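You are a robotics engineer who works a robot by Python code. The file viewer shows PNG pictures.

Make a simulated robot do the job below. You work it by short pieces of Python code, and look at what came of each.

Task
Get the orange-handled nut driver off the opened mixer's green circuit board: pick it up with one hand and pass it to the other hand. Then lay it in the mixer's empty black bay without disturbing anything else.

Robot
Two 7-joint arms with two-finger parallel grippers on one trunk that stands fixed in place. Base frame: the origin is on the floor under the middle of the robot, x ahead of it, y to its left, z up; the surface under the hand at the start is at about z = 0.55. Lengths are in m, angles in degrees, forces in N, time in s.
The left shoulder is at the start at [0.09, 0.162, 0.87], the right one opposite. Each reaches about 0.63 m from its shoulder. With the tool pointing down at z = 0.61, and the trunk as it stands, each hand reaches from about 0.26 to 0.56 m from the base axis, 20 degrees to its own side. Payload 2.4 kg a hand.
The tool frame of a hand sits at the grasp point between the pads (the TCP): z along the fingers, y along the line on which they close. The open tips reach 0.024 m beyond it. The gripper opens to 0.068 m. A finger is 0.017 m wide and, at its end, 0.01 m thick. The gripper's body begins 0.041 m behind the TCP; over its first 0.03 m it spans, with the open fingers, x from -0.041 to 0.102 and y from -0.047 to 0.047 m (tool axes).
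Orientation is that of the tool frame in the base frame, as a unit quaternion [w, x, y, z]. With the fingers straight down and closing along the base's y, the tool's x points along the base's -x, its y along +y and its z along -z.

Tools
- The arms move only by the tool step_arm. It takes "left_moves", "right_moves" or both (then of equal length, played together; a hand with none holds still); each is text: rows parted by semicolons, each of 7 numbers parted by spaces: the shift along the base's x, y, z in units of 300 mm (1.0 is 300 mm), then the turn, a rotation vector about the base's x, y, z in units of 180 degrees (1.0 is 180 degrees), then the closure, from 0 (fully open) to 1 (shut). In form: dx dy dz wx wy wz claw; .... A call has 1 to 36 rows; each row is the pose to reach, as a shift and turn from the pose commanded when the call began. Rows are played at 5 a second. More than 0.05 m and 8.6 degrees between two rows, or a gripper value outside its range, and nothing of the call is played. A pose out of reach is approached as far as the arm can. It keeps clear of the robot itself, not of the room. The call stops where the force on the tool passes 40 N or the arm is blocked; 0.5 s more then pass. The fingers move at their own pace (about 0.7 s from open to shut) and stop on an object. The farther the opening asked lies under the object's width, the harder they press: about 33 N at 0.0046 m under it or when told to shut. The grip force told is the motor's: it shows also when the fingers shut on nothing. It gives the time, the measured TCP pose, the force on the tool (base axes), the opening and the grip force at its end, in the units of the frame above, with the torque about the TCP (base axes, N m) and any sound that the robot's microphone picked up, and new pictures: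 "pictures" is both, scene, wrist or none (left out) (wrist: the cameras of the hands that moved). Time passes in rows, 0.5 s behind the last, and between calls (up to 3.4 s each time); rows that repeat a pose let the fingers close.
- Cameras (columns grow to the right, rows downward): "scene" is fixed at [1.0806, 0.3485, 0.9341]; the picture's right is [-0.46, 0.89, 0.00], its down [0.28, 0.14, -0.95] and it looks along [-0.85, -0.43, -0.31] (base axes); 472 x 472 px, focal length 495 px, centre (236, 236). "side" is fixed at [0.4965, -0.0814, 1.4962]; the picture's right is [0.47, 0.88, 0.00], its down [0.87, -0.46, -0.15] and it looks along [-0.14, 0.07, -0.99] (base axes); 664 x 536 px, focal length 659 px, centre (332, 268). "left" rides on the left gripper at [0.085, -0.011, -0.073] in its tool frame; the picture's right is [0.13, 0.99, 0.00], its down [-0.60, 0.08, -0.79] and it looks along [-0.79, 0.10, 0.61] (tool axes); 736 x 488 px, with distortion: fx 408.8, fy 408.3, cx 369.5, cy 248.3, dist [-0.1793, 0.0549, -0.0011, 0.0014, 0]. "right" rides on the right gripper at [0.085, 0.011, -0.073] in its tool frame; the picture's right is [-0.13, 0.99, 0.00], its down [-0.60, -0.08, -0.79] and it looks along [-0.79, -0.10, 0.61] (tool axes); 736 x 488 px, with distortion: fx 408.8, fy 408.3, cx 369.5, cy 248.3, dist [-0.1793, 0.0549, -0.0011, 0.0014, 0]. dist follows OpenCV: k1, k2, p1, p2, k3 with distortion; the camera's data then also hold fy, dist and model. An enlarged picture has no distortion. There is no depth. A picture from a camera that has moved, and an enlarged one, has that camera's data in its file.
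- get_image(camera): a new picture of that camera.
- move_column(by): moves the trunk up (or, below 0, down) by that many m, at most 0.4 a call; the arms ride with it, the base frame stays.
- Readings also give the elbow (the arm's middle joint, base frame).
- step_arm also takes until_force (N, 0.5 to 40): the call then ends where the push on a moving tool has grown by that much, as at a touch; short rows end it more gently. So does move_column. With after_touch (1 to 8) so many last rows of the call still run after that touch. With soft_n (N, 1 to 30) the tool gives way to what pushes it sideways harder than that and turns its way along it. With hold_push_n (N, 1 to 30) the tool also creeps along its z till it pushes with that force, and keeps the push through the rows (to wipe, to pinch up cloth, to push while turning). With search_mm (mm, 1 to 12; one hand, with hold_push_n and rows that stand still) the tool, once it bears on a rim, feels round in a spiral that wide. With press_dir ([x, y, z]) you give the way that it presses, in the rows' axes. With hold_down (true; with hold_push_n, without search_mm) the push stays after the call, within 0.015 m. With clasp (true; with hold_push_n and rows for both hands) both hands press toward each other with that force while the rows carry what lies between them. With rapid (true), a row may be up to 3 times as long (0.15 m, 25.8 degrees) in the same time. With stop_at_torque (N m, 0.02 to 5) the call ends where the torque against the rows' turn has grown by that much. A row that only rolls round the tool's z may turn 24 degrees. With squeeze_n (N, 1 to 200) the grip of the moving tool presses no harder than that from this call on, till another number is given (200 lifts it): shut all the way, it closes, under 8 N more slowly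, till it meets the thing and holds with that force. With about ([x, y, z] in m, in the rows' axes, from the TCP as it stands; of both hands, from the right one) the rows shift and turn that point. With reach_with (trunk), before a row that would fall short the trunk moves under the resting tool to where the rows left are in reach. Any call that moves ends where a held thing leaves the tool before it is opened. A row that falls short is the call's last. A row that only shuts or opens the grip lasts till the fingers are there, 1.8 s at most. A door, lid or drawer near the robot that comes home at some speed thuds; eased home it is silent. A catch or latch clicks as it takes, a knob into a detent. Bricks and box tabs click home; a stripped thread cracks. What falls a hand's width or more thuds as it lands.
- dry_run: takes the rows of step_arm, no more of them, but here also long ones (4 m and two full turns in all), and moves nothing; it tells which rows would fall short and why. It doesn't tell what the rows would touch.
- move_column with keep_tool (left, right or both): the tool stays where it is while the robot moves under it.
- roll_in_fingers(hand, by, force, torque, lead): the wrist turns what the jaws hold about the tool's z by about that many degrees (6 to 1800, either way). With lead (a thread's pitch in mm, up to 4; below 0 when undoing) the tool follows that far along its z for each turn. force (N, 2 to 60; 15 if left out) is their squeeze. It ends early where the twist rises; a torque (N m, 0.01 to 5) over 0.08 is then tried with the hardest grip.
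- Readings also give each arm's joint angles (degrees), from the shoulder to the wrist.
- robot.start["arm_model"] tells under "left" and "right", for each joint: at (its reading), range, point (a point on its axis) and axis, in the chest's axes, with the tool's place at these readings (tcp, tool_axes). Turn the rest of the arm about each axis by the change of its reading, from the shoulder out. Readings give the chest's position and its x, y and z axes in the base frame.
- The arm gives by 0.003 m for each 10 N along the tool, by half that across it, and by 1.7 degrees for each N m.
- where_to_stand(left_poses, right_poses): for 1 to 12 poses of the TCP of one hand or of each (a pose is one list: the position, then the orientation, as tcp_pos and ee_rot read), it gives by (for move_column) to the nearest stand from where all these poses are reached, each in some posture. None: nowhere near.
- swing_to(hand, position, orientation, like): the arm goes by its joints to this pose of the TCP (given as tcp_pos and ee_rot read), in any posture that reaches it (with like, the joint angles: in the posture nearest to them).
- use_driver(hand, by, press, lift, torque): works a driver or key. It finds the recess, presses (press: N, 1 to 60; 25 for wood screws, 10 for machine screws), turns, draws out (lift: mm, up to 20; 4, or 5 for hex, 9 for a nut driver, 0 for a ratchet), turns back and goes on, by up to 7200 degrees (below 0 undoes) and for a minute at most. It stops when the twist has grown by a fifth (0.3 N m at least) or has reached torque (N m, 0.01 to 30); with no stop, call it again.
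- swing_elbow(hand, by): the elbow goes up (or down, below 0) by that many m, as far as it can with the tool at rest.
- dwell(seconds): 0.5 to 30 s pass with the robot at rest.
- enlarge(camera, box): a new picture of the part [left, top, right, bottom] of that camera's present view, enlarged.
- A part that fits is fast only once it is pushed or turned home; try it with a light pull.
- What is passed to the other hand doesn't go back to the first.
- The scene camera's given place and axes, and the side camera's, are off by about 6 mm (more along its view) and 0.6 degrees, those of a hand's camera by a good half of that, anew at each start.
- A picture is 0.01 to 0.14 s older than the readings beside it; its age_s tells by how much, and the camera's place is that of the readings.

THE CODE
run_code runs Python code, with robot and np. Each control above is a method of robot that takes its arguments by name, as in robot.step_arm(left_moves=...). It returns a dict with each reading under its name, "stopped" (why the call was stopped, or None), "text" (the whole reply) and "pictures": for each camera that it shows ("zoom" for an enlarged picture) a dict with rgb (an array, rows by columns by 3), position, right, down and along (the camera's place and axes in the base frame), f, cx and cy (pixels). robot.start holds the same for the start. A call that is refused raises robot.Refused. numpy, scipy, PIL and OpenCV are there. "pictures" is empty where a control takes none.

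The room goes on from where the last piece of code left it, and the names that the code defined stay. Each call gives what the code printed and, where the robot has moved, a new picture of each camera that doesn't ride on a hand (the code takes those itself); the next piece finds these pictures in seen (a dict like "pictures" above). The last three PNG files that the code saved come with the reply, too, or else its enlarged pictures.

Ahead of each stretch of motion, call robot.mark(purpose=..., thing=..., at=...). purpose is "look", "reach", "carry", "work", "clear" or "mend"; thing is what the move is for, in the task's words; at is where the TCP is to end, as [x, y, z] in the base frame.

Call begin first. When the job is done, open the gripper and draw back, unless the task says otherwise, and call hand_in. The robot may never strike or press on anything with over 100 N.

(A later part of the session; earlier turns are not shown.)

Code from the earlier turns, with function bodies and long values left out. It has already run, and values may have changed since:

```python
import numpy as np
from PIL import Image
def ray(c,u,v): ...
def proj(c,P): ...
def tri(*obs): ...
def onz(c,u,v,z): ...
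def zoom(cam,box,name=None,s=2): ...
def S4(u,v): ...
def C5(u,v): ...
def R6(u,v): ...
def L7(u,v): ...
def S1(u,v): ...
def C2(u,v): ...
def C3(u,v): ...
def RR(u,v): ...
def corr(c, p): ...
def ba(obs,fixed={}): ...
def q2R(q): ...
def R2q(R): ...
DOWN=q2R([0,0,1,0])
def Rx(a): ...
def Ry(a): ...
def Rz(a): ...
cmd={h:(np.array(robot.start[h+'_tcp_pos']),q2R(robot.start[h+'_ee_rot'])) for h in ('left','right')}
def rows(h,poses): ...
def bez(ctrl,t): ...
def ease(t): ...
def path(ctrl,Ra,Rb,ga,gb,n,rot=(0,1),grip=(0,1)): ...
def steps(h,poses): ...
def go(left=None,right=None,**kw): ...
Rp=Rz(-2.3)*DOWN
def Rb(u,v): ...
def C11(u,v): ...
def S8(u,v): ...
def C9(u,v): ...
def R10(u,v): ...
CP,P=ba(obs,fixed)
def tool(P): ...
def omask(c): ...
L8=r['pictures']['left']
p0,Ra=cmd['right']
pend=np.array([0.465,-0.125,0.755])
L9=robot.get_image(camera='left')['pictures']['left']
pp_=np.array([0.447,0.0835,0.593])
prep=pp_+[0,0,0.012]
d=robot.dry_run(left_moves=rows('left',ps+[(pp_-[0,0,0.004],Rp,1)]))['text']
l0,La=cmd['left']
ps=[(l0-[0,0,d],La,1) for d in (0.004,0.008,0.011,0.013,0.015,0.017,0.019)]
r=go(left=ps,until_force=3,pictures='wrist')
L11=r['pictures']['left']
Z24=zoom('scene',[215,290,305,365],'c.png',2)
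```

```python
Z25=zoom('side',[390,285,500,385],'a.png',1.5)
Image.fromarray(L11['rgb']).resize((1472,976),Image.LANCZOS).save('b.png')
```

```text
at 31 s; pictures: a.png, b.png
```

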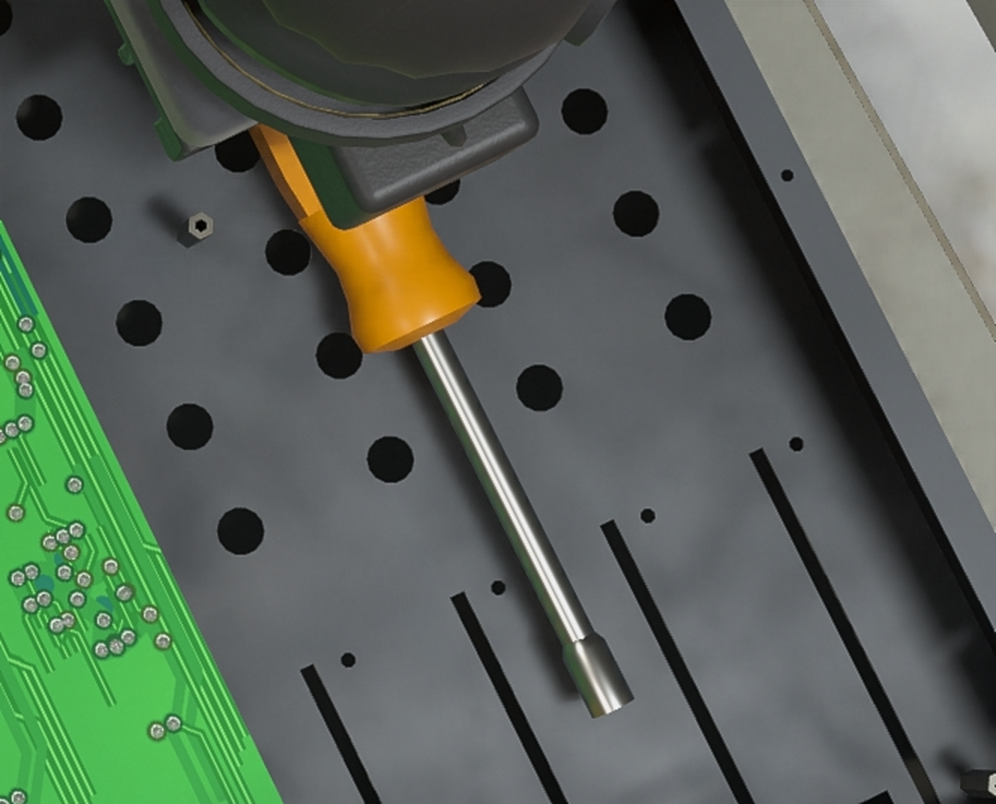

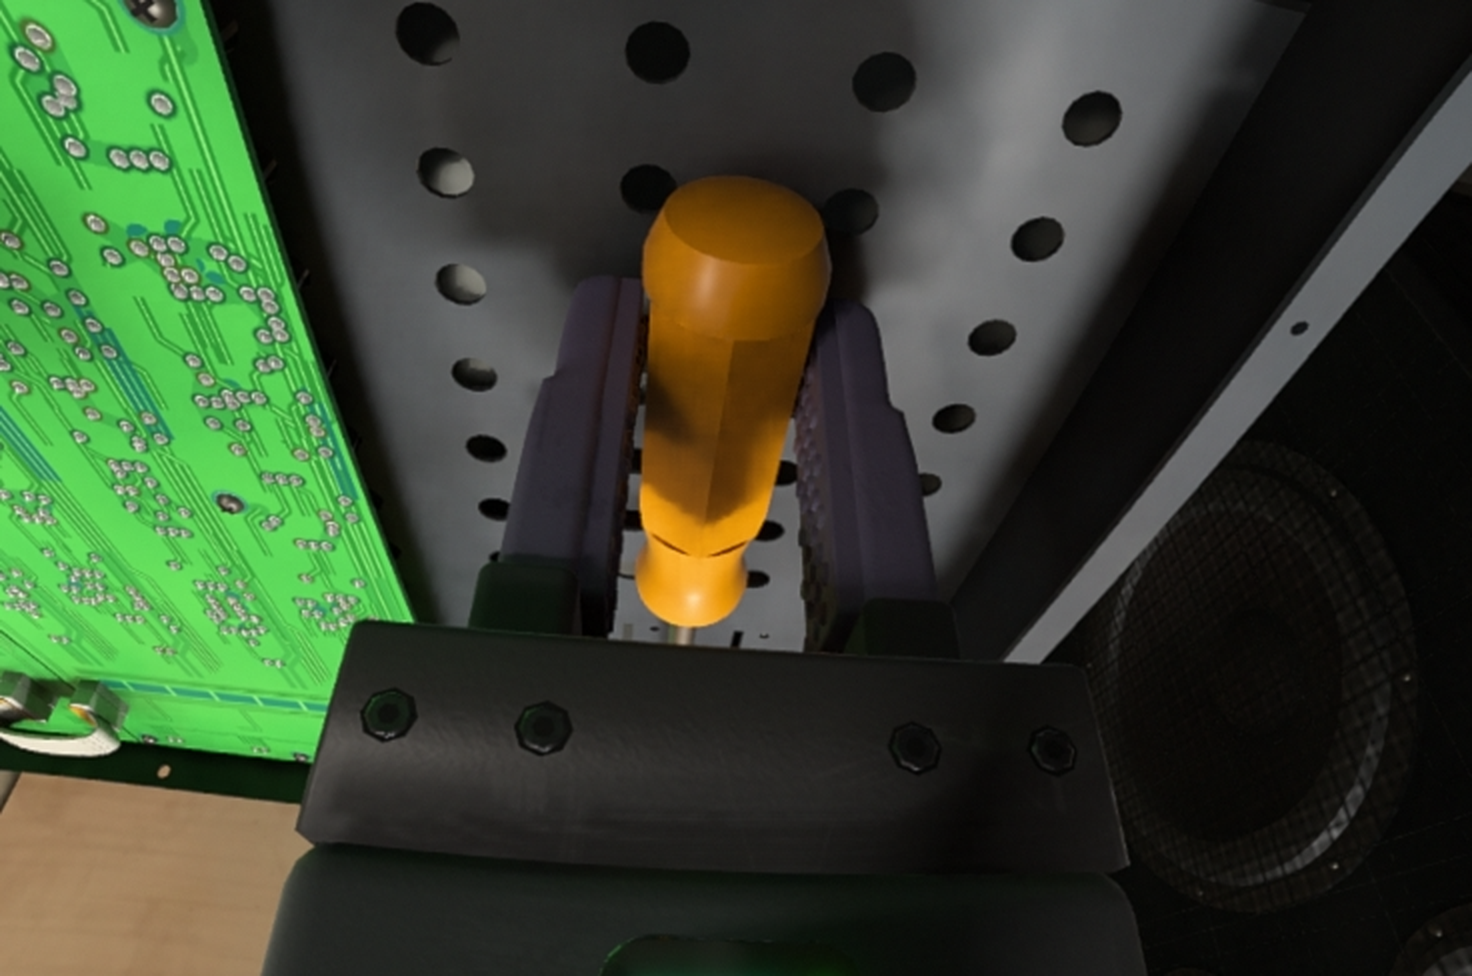

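```python
c24=corr(Z24,CP['scene']);c25=corr(Z25,CP['side'])
print('tip',tri((c24,179/2,759/2),(c25,614/1.5,708/1.5)))
print('collar',tri((c24,437/2,517/2),(c25,422/1.5,330/1.5)))
print('h73',tri((c24,484/2,688/2),(c25,539/1.5,387/1.5)))
print('h71',tri((c24,111/2,578/2),(c25,240/1.5,530/1.5)))
print('s3',tri((c24,434/2,801/2),(c25,648/1.5,516/1.5)))
```

```text
tip (array([0.5781, 0.0765, 0.5808]), array([0.0002, 0.0002]))
collar (array([0.5069, 0.079 , 0.5802]), array([0.0002, 0.0002]))
h73 (array([0.5252, 0.0945, 0.5675]), array([0.0001, 0.0001]))
h71 (array([0.5226, 0.0365, 0.5676]), array([0.0001, 0.0001]))
s3 (array([0.5534, 0.1003, 0.5677]), array([0.0001, 0.0001]))
at 31 s; pictures: none, as the robot has not moved
```

```python
l0,La=cmd['left']
lend=l0+[-0.015,0.05,0.14]
robot.mark(purpose='clear',thing='orange-handled nut driver',at=[float(x) for x in lend])
ps=[(l0,La,0.42)]+path([l0,l0+[0,0,0.07],l0+[0,0,0.10],lend],La,La,0.42,0.0,10,grip=(0.3,0.95))
print(steps('left',ps))
r=go(left=ps,pictures='wrist')
Image.fromarray(r['pictures']['left']['rgb']).save('b.png')
Z26=zoom('side',[300,180,540,440],'a.png',1.5)
Z27=zoom('scene',[180,265,330,385],'c.png',2)
```

```text
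(np.float64(0.023286901436625346), np.float64(0.0))
clock: 33.9
left_tcp_pos: [0.4297, 0.1331, 0.736]
left_ee_rot: [0.0, 0.02, 1.0, 0.003]
left_wrist_force: [-0.8, 0.8, 0.1]
left_ft_torque: [0.02, 0.0, 0.0]
left_finger_gap: 0.0679
left_finger_force: 0.1
left_joint angles: [110.2, 42.3, -86.7, 99.8, 93.0, -95.2, 55.3]
left_elbow: [0.2852, 0.3034, 0.8865]
right_tcp_pos: [0.4638, -0.127, 0.7545]
right_ee_rot: [0.0, 0.002, 0.924, 0.382]
right_wrist_force: [0.0, -0.2, -0.2]
right_ft_torque: [-0.02, -0.01, -0.03]
right_finger_gap: 0.0664
right_finger_force: 0.1
right_joint angles: [86.6, 49.0, -57.9, 84.2, -66.8, 80.7, -148.2]
right_elbow: [0.2592, -0.3269, 0.8258]
left joints allow a turn about the tool's z of: [220.0, -120.0]
trunk travel left (down, up): [-0.088, 0.762]
chest position: [0.0778, -0.0002, 0.8754]
chest axes: [[0.9563, 0.0001, -0.2924], [0.0, 1.0, 0.0004], [0.2924, -0.0004, 0.9563]]
at 34 s; pictures: scene, side, b.png, a.png, c.png
```

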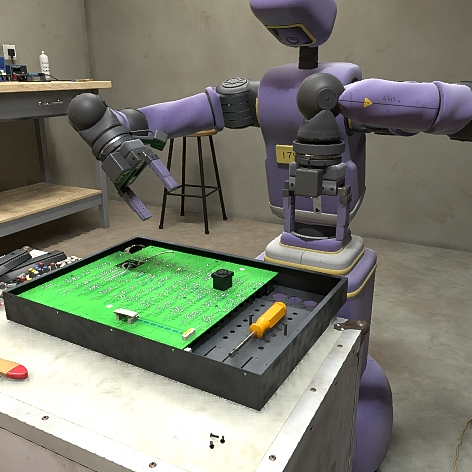

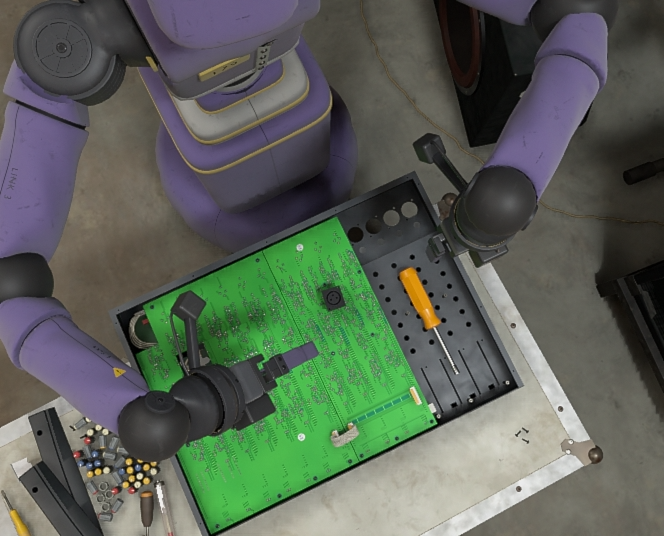

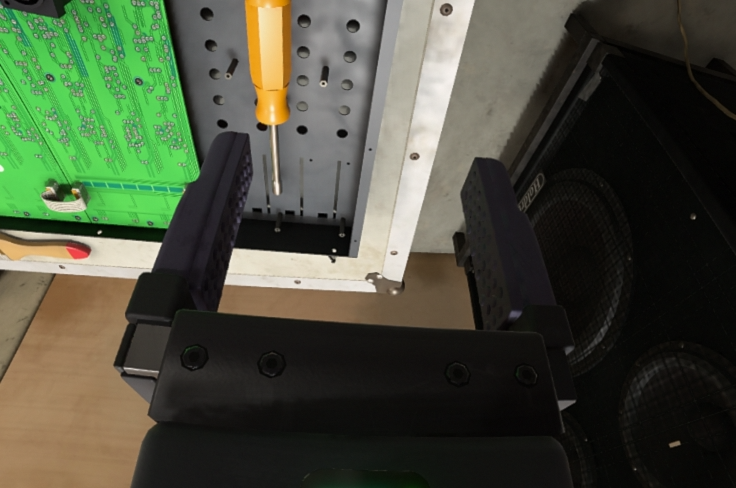

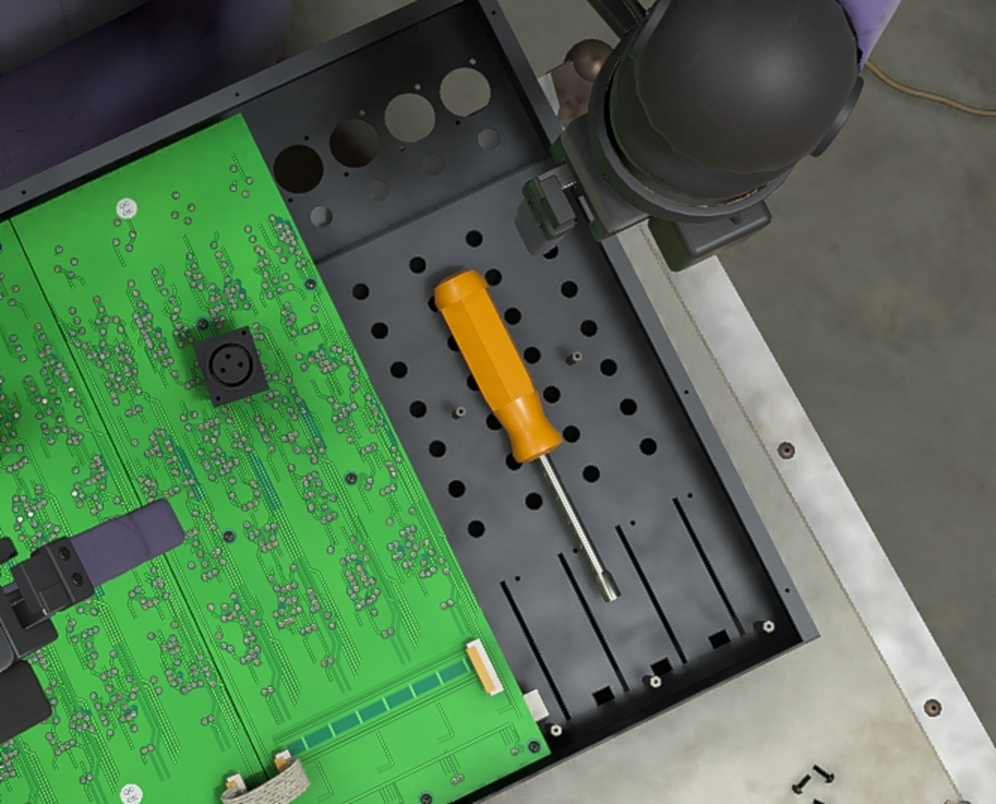

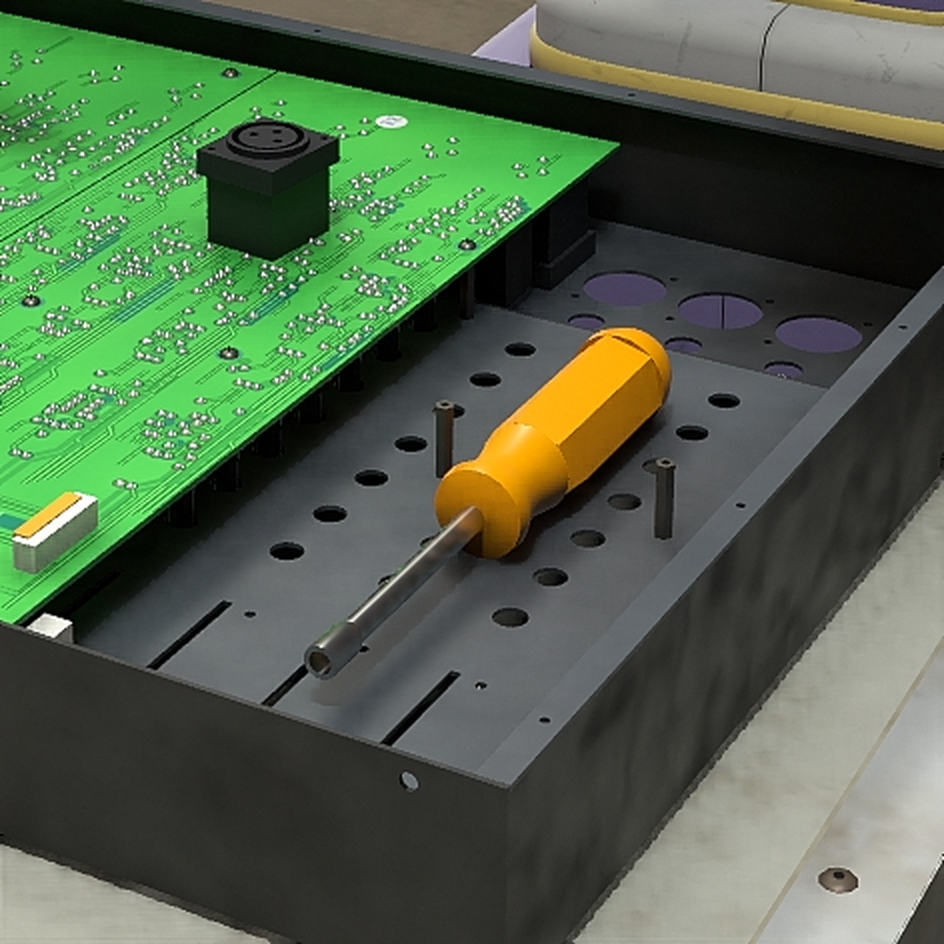

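```python
Z28=zoom('scene',[180,265,330,385])
print(omask(Z27),omask(Z28))
a=robot.start['pictures']['side']['rgb'];b=robot.get_image(camera='side')['pictures']['side']['rgb']
Image.fromarray(np.hstack([b,np.clip(np.abs(a.astype(int)-b)*3,0,255).astype(np.uint8)])).save('a.png')
```

```text
(array([ 218,  163,  117,  116, 5990], dtype=int32), array([278.7589, 217.8132])) (array([ 218,  163,  117,  116, 5988], dtype=int32), array([278.7851, 217.8019]))
at 34 s; pictures: a.png
```

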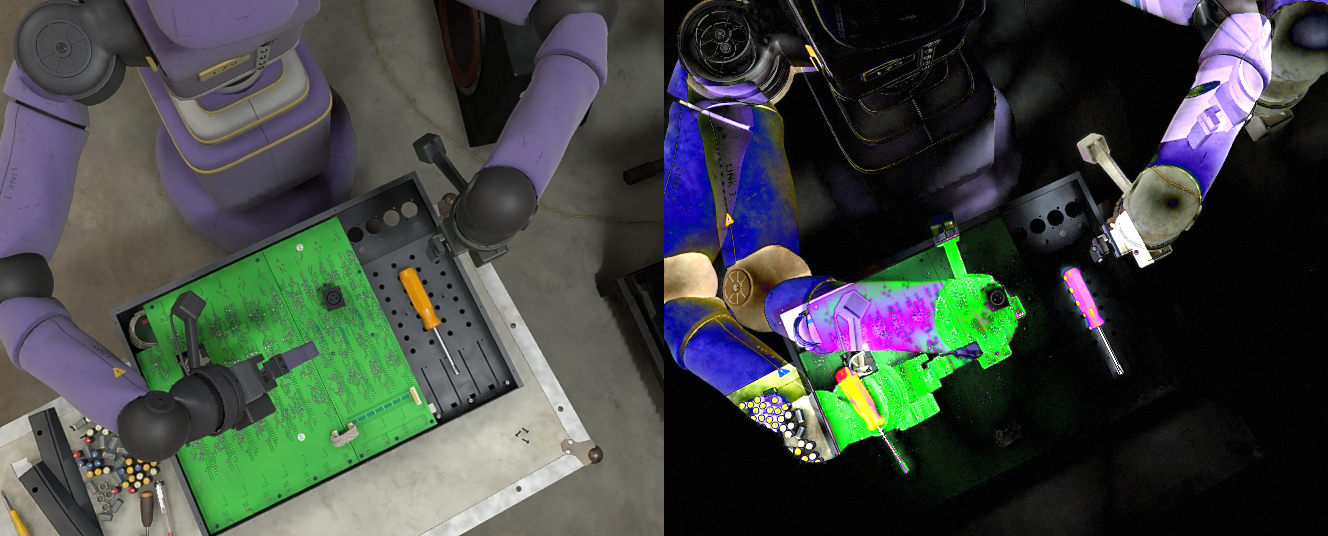

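Request:
hand_in()

```text
Handed in.
```

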